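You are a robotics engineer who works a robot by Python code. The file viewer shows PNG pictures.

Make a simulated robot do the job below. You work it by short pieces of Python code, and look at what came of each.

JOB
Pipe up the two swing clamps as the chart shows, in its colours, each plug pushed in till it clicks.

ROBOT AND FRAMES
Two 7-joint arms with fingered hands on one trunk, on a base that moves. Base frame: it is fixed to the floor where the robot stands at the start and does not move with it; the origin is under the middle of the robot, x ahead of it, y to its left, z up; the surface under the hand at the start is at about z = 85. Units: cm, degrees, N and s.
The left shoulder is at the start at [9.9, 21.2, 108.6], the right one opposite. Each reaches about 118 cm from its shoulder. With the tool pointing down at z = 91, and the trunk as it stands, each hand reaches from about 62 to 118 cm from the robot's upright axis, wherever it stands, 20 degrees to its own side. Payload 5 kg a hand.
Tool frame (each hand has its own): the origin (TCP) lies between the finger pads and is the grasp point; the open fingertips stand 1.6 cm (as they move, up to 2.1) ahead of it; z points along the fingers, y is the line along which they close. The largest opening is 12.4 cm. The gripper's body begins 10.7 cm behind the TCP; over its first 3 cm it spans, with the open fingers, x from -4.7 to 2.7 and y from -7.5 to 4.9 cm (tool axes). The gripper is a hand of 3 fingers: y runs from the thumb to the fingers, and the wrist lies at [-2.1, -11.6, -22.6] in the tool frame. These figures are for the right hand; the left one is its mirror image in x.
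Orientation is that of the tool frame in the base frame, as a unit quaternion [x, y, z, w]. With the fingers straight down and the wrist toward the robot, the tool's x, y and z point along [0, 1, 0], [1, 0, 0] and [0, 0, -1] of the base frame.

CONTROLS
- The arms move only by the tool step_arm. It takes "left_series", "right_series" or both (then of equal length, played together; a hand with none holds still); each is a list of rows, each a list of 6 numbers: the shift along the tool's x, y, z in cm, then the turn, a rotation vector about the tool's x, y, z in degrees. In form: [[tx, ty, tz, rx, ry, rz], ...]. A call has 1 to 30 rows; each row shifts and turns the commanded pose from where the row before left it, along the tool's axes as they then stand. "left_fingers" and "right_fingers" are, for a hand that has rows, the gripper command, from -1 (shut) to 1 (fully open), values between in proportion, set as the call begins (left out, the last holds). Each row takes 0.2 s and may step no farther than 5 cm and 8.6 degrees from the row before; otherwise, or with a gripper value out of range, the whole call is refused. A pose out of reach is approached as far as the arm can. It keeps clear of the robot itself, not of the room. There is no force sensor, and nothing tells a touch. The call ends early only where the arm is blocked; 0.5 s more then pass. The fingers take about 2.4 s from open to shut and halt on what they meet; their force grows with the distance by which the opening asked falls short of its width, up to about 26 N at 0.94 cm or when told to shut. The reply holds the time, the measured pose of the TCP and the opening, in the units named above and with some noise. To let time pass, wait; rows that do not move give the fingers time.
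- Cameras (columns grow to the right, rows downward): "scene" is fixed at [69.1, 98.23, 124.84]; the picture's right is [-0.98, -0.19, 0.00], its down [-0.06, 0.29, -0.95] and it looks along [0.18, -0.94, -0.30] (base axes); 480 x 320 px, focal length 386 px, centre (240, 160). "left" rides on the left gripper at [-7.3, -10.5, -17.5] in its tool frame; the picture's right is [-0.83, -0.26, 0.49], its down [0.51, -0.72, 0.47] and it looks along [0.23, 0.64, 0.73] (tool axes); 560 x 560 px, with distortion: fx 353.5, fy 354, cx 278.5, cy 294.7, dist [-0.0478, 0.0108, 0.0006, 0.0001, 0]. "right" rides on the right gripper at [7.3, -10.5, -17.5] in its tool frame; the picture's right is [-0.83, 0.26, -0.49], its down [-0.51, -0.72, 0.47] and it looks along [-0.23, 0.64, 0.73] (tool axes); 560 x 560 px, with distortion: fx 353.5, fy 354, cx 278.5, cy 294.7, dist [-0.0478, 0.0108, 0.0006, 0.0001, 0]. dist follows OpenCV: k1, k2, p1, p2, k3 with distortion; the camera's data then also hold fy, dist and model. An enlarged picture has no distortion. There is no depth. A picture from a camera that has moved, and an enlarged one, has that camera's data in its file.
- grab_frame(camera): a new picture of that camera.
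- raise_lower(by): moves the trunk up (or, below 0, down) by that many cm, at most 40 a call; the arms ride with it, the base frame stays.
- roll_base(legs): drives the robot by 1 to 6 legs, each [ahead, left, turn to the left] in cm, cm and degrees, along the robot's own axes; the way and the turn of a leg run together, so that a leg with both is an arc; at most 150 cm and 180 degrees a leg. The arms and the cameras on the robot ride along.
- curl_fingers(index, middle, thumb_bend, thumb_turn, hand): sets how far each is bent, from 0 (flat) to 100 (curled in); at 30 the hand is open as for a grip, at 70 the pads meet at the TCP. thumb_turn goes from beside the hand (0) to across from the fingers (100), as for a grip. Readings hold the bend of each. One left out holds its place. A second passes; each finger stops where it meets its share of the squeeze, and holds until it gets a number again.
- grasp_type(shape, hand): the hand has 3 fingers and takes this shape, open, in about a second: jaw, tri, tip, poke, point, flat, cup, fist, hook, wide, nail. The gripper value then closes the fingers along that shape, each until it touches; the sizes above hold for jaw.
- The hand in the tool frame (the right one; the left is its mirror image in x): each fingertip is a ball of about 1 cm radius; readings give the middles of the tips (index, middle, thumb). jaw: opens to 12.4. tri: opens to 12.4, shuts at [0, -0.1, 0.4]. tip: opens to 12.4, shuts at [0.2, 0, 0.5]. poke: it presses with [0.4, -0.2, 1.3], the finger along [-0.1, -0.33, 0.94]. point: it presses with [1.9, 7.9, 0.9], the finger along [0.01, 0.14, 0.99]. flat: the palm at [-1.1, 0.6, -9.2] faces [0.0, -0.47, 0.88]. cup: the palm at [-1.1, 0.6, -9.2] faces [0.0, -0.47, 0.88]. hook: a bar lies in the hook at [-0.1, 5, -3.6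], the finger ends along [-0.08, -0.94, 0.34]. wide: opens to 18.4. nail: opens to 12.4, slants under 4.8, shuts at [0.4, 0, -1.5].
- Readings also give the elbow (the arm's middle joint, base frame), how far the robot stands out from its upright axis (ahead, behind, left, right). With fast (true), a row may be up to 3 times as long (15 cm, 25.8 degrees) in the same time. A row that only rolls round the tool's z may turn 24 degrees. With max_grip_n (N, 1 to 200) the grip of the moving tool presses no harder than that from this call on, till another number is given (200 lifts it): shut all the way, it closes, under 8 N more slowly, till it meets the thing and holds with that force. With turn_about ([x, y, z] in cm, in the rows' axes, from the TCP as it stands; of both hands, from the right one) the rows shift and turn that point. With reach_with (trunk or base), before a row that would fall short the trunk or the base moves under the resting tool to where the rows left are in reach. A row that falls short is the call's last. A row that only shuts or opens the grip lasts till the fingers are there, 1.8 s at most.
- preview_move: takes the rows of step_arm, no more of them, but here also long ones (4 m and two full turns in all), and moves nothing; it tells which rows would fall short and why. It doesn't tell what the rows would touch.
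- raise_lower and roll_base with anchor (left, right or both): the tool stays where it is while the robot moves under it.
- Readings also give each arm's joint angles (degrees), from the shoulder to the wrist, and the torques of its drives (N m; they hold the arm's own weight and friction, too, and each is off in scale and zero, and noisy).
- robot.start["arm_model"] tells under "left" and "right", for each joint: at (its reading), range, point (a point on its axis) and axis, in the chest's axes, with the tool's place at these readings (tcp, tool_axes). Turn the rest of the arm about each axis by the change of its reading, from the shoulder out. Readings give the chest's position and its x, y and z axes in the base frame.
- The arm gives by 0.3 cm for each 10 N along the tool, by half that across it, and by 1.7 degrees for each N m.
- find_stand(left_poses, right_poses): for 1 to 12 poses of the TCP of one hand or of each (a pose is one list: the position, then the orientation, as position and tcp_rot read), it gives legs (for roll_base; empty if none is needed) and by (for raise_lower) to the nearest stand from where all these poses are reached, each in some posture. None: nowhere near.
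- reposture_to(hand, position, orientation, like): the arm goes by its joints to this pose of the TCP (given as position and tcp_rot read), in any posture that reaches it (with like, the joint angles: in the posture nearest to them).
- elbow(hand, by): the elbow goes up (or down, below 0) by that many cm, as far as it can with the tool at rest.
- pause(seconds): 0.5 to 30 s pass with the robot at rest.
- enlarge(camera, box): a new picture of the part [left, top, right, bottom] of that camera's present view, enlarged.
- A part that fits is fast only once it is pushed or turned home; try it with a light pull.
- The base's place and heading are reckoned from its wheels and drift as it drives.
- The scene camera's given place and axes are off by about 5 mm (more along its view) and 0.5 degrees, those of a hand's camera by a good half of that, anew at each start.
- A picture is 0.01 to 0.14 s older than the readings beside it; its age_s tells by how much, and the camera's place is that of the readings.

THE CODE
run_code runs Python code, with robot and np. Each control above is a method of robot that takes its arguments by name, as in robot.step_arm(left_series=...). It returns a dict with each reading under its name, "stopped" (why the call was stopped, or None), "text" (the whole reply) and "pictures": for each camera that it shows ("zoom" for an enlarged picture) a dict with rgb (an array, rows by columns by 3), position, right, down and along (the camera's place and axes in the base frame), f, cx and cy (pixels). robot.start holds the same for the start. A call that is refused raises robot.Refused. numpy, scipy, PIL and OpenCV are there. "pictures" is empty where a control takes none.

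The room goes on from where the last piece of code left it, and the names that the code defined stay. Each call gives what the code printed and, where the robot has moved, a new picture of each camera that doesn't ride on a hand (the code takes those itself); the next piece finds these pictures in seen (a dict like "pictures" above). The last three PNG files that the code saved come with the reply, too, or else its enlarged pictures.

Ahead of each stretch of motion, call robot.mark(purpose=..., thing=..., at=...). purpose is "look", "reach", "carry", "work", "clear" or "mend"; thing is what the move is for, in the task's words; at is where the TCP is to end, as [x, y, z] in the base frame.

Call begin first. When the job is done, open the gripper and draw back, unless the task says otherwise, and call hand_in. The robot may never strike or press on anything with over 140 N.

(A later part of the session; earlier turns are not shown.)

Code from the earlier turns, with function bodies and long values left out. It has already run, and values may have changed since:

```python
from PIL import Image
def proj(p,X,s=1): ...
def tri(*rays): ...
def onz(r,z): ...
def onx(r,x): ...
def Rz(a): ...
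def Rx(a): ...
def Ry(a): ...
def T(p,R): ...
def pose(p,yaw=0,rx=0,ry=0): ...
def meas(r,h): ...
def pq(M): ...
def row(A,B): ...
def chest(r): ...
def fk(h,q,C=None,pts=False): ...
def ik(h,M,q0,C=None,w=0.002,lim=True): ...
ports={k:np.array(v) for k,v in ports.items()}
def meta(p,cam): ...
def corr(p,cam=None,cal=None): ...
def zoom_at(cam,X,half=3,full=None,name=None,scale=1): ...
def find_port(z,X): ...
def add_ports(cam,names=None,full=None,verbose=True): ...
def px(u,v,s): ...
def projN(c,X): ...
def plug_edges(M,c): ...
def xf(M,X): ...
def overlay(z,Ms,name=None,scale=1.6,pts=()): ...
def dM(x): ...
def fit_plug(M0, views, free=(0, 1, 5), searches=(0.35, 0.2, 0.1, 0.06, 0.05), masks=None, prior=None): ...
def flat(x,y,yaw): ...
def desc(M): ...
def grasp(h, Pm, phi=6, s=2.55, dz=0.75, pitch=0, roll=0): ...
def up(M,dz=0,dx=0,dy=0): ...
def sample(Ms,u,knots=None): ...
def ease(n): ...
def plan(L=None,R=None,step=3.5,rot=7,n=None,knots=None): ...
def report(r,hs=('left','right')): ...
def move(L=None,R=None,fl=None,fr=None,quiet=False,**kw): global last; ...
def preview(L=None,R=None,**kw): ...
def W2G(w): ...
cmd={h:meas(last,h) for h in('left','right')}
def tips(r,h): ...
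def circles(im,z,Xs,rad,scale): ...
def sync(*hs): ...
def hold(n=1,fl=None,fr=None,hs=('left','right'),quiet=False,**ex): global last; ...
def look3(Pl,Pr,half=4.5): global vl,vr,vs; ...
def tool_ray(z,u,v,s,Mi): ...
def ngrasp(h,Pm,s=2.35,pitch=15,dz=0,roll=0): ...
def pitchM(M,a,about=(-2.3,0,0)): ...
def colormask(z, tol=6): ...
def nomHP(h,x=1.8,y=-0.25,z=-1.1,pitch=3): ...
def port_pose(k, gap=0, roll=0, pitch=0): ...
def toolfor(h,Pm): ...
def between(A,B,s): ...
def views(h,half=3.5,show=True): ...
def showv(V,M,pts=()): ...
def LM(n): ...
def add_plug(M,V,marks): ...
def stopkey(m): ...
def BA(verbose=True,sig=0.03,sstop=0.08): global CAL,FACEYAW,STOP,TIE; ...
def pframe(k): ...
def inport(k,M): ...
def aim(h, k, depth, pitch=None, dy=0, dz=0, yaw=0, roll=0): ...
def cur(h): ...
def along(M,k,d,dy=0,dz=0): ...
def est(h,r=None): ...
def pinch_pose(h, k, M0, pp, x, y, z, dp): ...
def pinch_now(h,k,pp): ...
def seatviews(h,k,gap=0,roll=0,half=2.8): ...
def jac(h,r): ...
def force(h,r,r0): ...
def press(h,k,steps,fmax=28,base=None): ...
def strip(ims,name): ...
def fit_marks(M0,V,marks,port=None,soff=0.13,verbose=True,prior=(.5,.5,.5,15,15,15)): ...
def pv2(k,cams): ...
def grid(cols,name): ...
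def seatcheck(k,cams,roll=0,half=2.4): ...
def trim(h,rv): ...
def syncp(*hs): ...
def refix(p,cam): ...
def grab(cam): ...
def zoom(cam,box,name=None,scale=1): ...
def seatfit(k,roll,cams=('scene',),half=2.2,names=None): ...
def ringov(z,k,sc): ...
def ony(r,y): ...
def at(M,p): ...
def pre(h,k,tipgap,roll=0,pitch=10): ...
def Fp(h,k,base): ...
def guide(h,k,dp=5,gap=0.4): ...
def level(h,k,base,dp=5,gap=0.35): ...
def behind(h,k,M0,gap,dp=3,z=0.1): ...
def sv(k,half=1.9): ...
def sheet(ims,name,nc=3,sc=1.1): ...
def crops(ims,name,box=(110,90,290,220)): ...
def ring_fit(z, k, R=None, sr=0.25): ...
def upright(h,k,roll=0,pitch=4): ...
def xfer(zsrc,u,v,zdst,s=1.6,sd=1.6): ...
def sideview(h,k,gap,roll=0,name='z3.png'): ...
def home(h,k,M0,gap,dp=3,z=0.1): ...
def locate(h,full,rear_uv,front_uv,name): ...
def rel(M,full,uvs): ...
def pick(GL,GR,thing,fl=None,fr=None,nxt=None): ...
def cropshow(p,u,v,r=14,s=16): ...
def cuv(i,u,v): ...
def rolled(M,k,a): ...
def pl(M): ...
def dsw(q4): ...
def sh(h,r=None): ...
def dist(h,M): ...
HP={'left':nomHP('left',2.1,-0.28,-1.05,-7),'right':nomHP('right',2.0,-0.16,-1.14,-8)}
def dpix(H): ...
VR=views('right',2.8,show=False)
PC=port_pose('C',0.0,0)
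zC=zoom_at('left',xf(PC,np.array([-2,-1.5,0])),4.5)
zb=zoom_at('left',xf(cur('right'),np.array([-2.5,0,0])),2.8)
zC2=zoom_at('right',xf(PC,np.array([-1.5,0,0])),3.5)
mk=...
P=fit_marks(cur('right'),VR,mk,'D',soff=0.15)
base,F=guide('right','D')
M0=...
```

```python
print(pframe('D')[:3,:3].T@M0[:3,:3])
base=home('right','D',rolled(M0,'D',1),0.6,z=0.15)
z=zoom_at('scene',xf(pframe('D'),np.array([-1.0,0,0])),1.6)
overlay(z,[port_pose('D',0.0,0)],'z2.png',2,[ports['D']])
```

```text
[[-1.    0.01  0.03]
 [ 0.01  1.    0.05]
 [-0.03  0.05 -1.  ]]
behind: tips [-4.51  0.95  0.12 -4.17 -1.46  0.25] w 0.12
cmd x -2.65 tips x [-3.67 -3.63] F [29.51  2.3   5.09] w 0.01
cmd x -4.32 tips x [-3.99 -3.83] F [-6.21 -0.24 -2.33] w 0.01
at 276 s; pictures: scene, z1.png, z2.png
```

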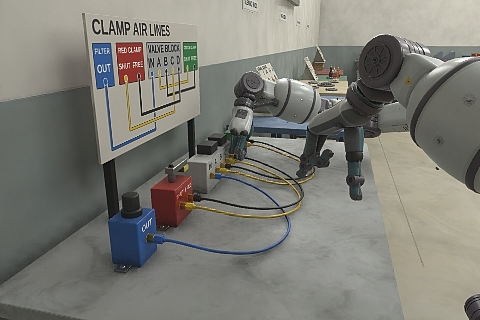

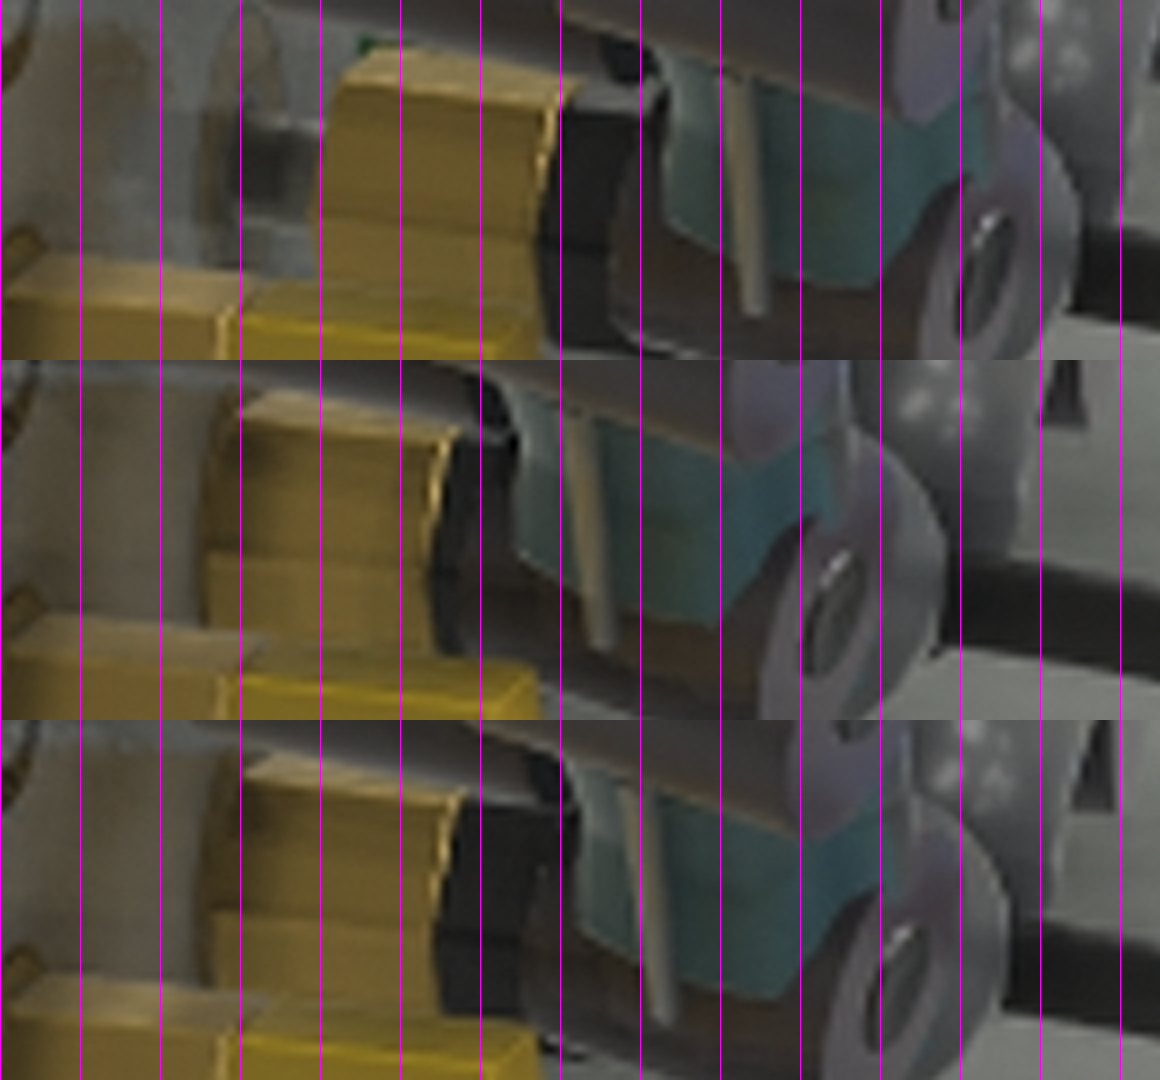

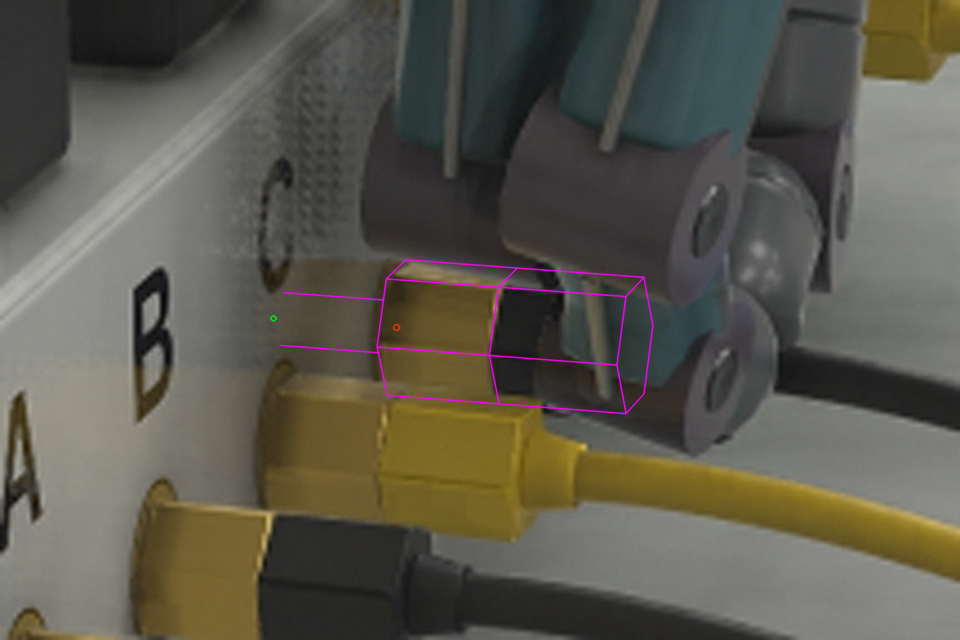

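```python
H=at(cmd['right'],[66,-26,99]);H[:3,:3]=Rz(-45)@rolled(cmd['right'],'D',-4)[:3,:3]
robot.mark(purpose='clear',thing='black tube plug in port D',at=[66.0,-26.0,99.0])
move(R=[along(cmd['right'],'D',0.3)],n=3,fr=W2G(2.5),quiet=True)
A=along(up(cmd['right'],3.5),'D',-0.8)
move(R=[A],step=1.5,rot=7,quiet=True)
B_=up(between(A,H,0.3),3.5)
move(R=[B_],step=3.5,rot=7,quiet=True)
move(R=[H],step=3.5,rot=7,fr=1)
syncp()
tiles=[]
for k,ro in (('OUT',0),('RS',15),('RF',15),('IN',0),('A',15),('B',15),('C',0),('D',0),('GS',0),('GF',0)):
    M,vs_=seatfit(k,ro);overlay(vs_[0],[M],'t.png',1,[ports[k]]);tiles.append(np.array(Image.open('t.png').convert('RGB')))
import os;os.remove('t.png')
tiles+= [np.zeros_like(tiles[0])]*2
Image.fromarray(np.vstack([np.hstack(tiles[i:i+3]) for i in range(0,12,3)])).save('z1.png')
FL=grab('left');FR=grab('right');overlay(FL,[],'z2.png',1.6);overlay(FR,[],'z3.png',1.6)
```

```text
rows 8
right pos [ 65.97 -26.19  99.06] err [-0.03 -0.19  0.06] rot [ 0.14 -0.08  0.14] w 11.35 tips [[0.0, 6.84, 0.45], [-1.29, -0.39, -5.71], [-0.01, -7.23, 0.25]] q [105.2, 66.9, -47.7, 122.0, 84.2, -77.8, 9.7]
t 281.6 stopped None chest [8.12, 0.07, 110.11]
in OUT: tip [ 1.54  0.   -0.03] front [-0.01  0.   -0.02] yaw 0.1 pitch -0.4 (160, 145)
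in RS: tip [ 1.56  0.01 -0.03] front [ 0.01  0.01 -0.03] yaw -0.0 pitch 0.2 (167, 152)
in RF: tip [ 1.56  0.   -0.01] front [ 0.01  0.   -0.01] yaw -0.0 pitch 0.2 (160, 149)
in IN: tip [ 1.53 -0.   -0.01] front [-0.02 -0.   -0.02] yaw 0.0 pitch 0.3 (153, 150)
in A: tip [ 1.53  0.03 -0.11] front [-0.02  0.02 -0.08] yaw 0.3 pitch -1.1 (117, 105)
in B: tip [ 1.55  0.03 -0.1 ] front [-0.    0.03 -0.11] yaw -0.1 pitch 0.2 (112, 101)
in C: tip [ 1.54 -0.   -0.  ] front [-0.   -0.   -0.03] yaw -0.0 pitch 1.1 (148, 134)
in D: tip [ 1.54 -0.    0.01] front [-0.01 -0.   -0.03] yaw -0.1 pitch 1.3 (129, 123)
in GS: tip [1.56 0.   0.  ] front [ 0.01  0.   -0.02] yaw 0.0 pitch 1.0 (156, 150)
in GF: tip [ 1.55 -0.   -0.07] front [ 0.   -0.   -0.06] yaw -0.0 pitch -0.2 (142, 139)
at 291 s; pictures: scene, z1.png, z2.png, z3.png
```

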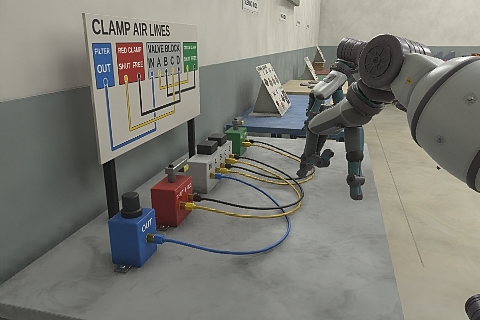

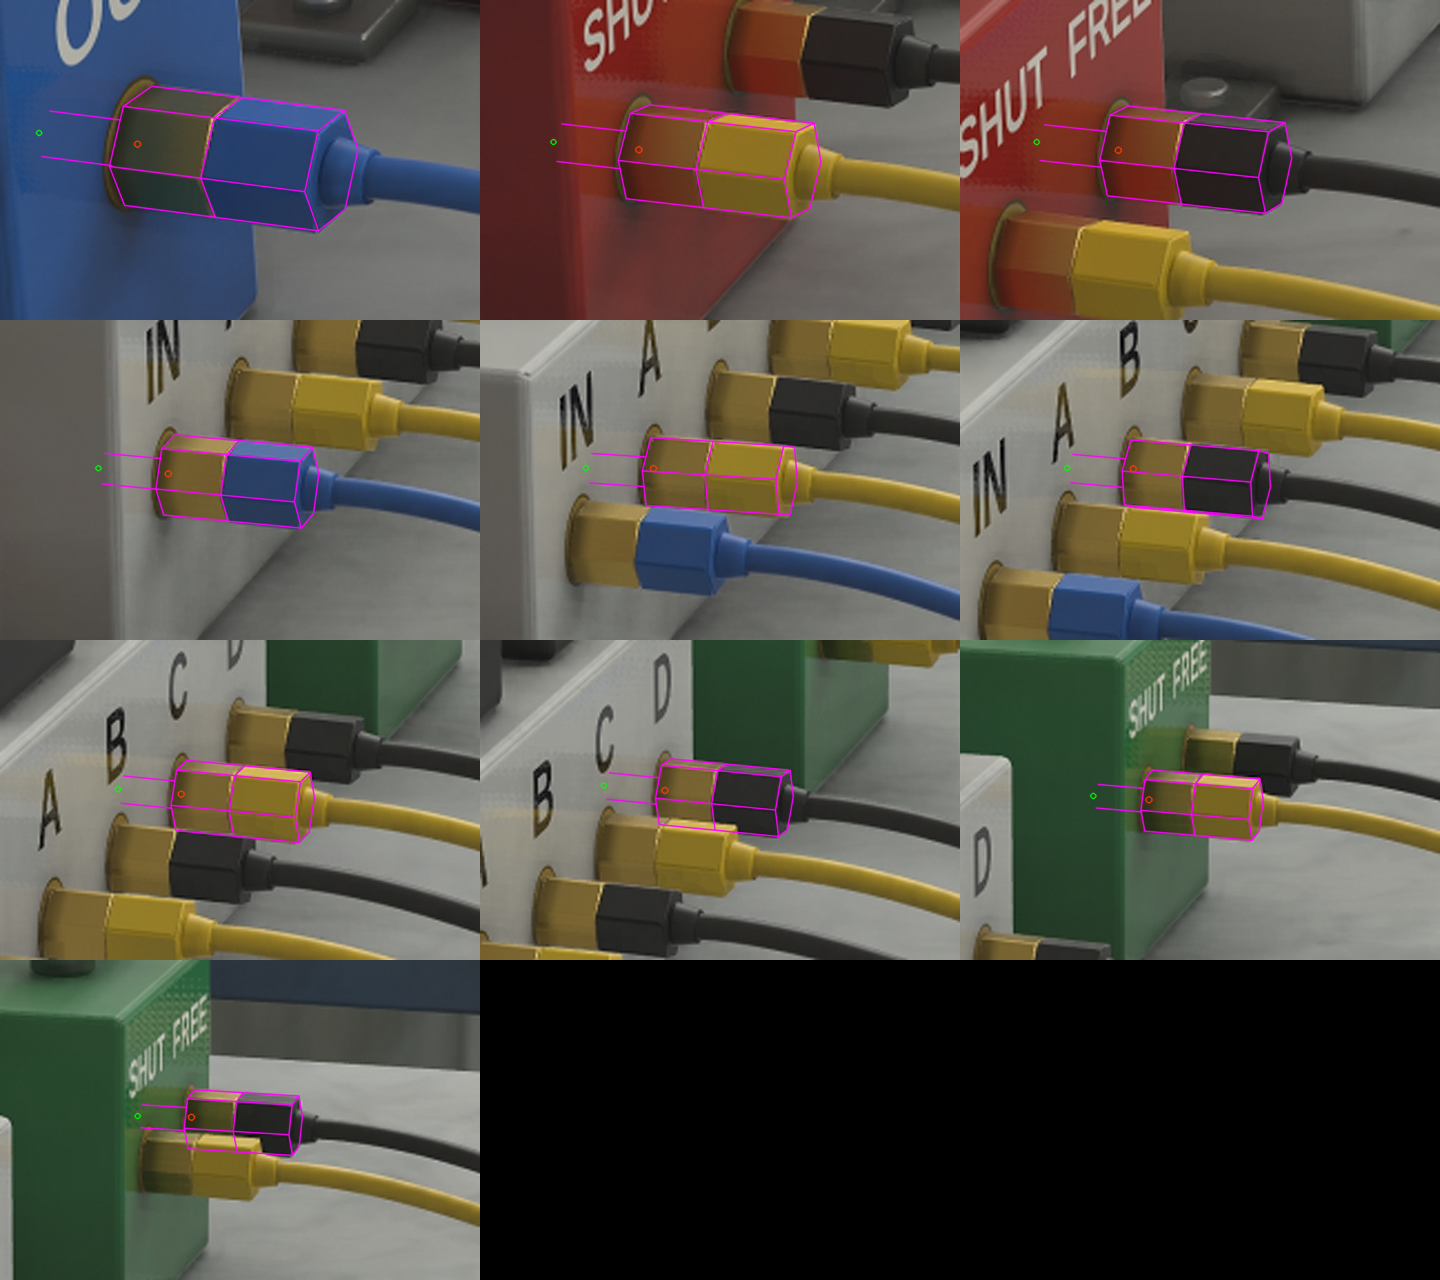

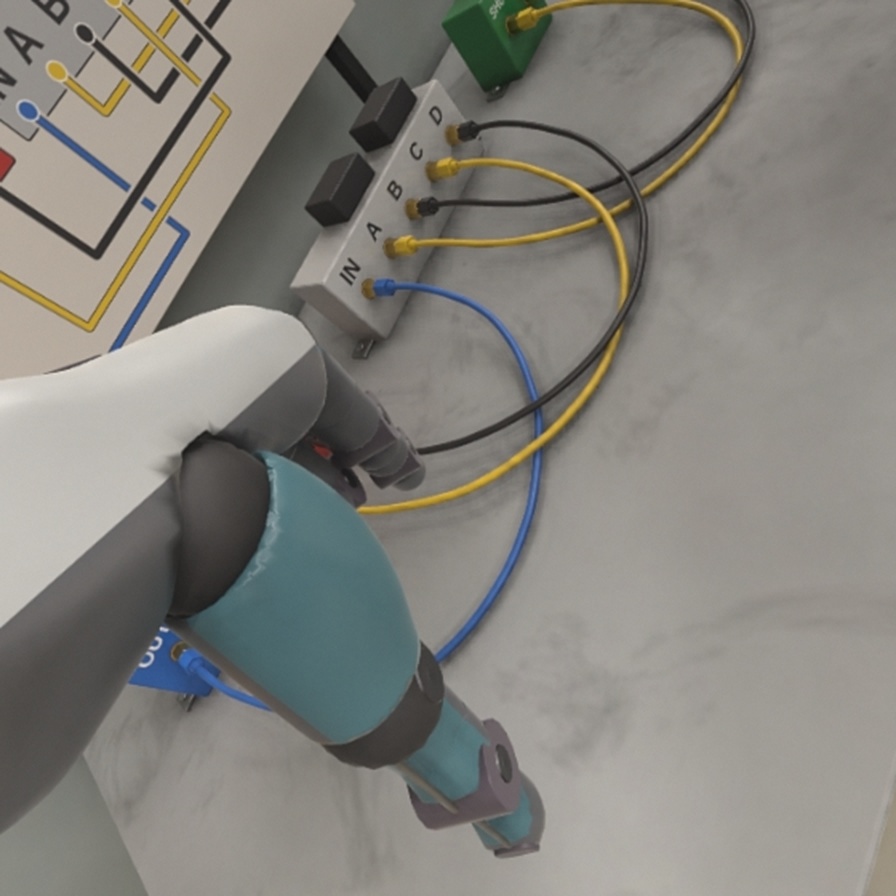

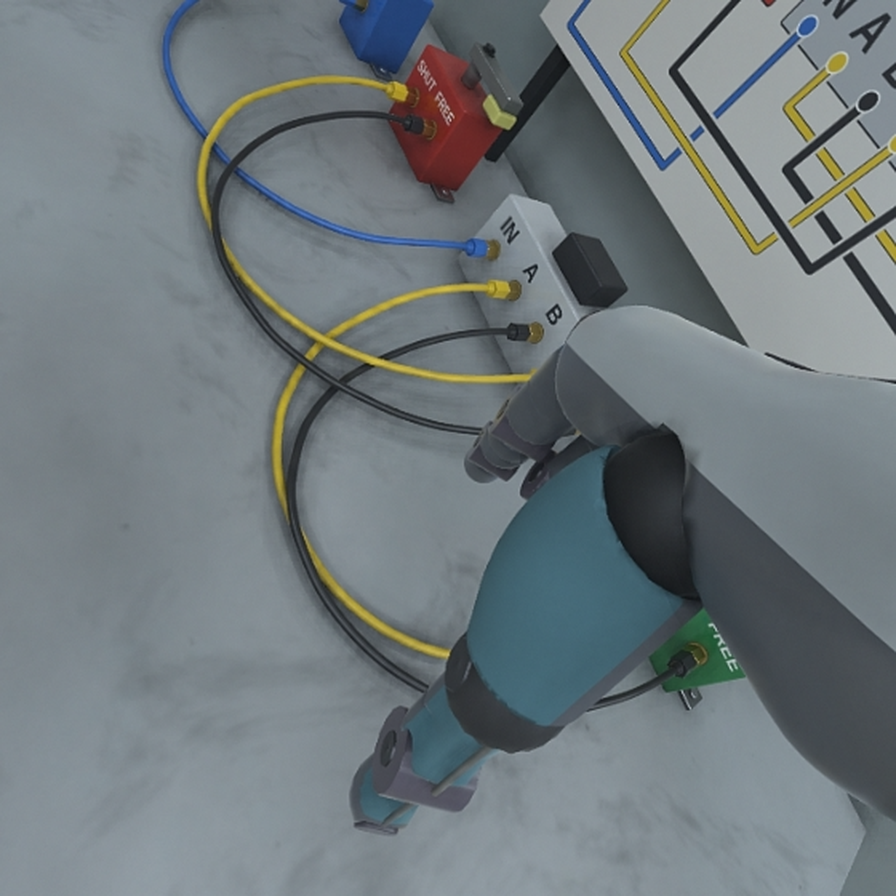

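```python
r=robot.enlarge(camera='scene',box=[70,5,230,165]);im=r['pictures']['zoom']['rgb'].astype(np.uint8)
Image.fromarray(im).resize((im.shape[1]*2,im.shape[0]*2),Image.LANCZOS).save('z1.png')
r=robot.enlarge(camera='scene',box=[95,110,335,280]);im=r['pictures']['zoom']['rgb'].astype(np.uint8)
Image.fromarray(im).resize((im.shape[1]*2,im.shape[0]*2),Image.LANCZOS).save('z2.png')
```

```text
at 294 s; pictures: z1.png, z2.png
```

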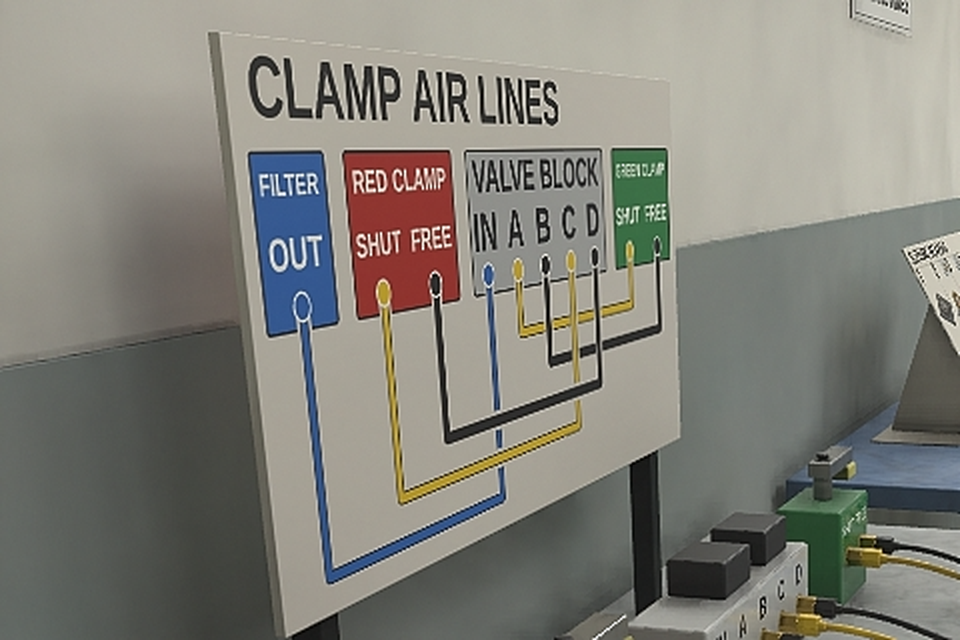

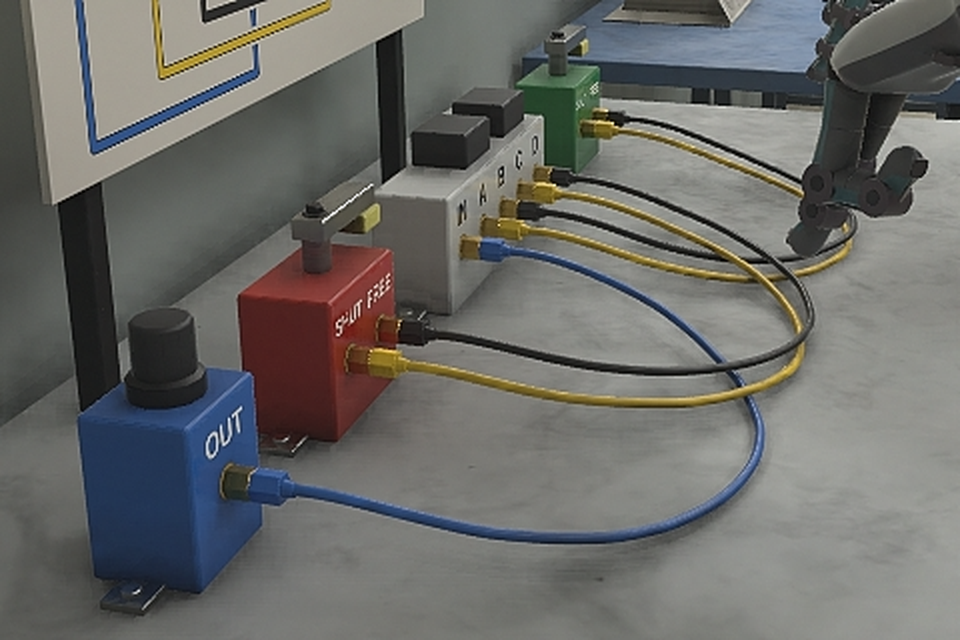

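Request:
hand_in()

```text
Handed in.
```

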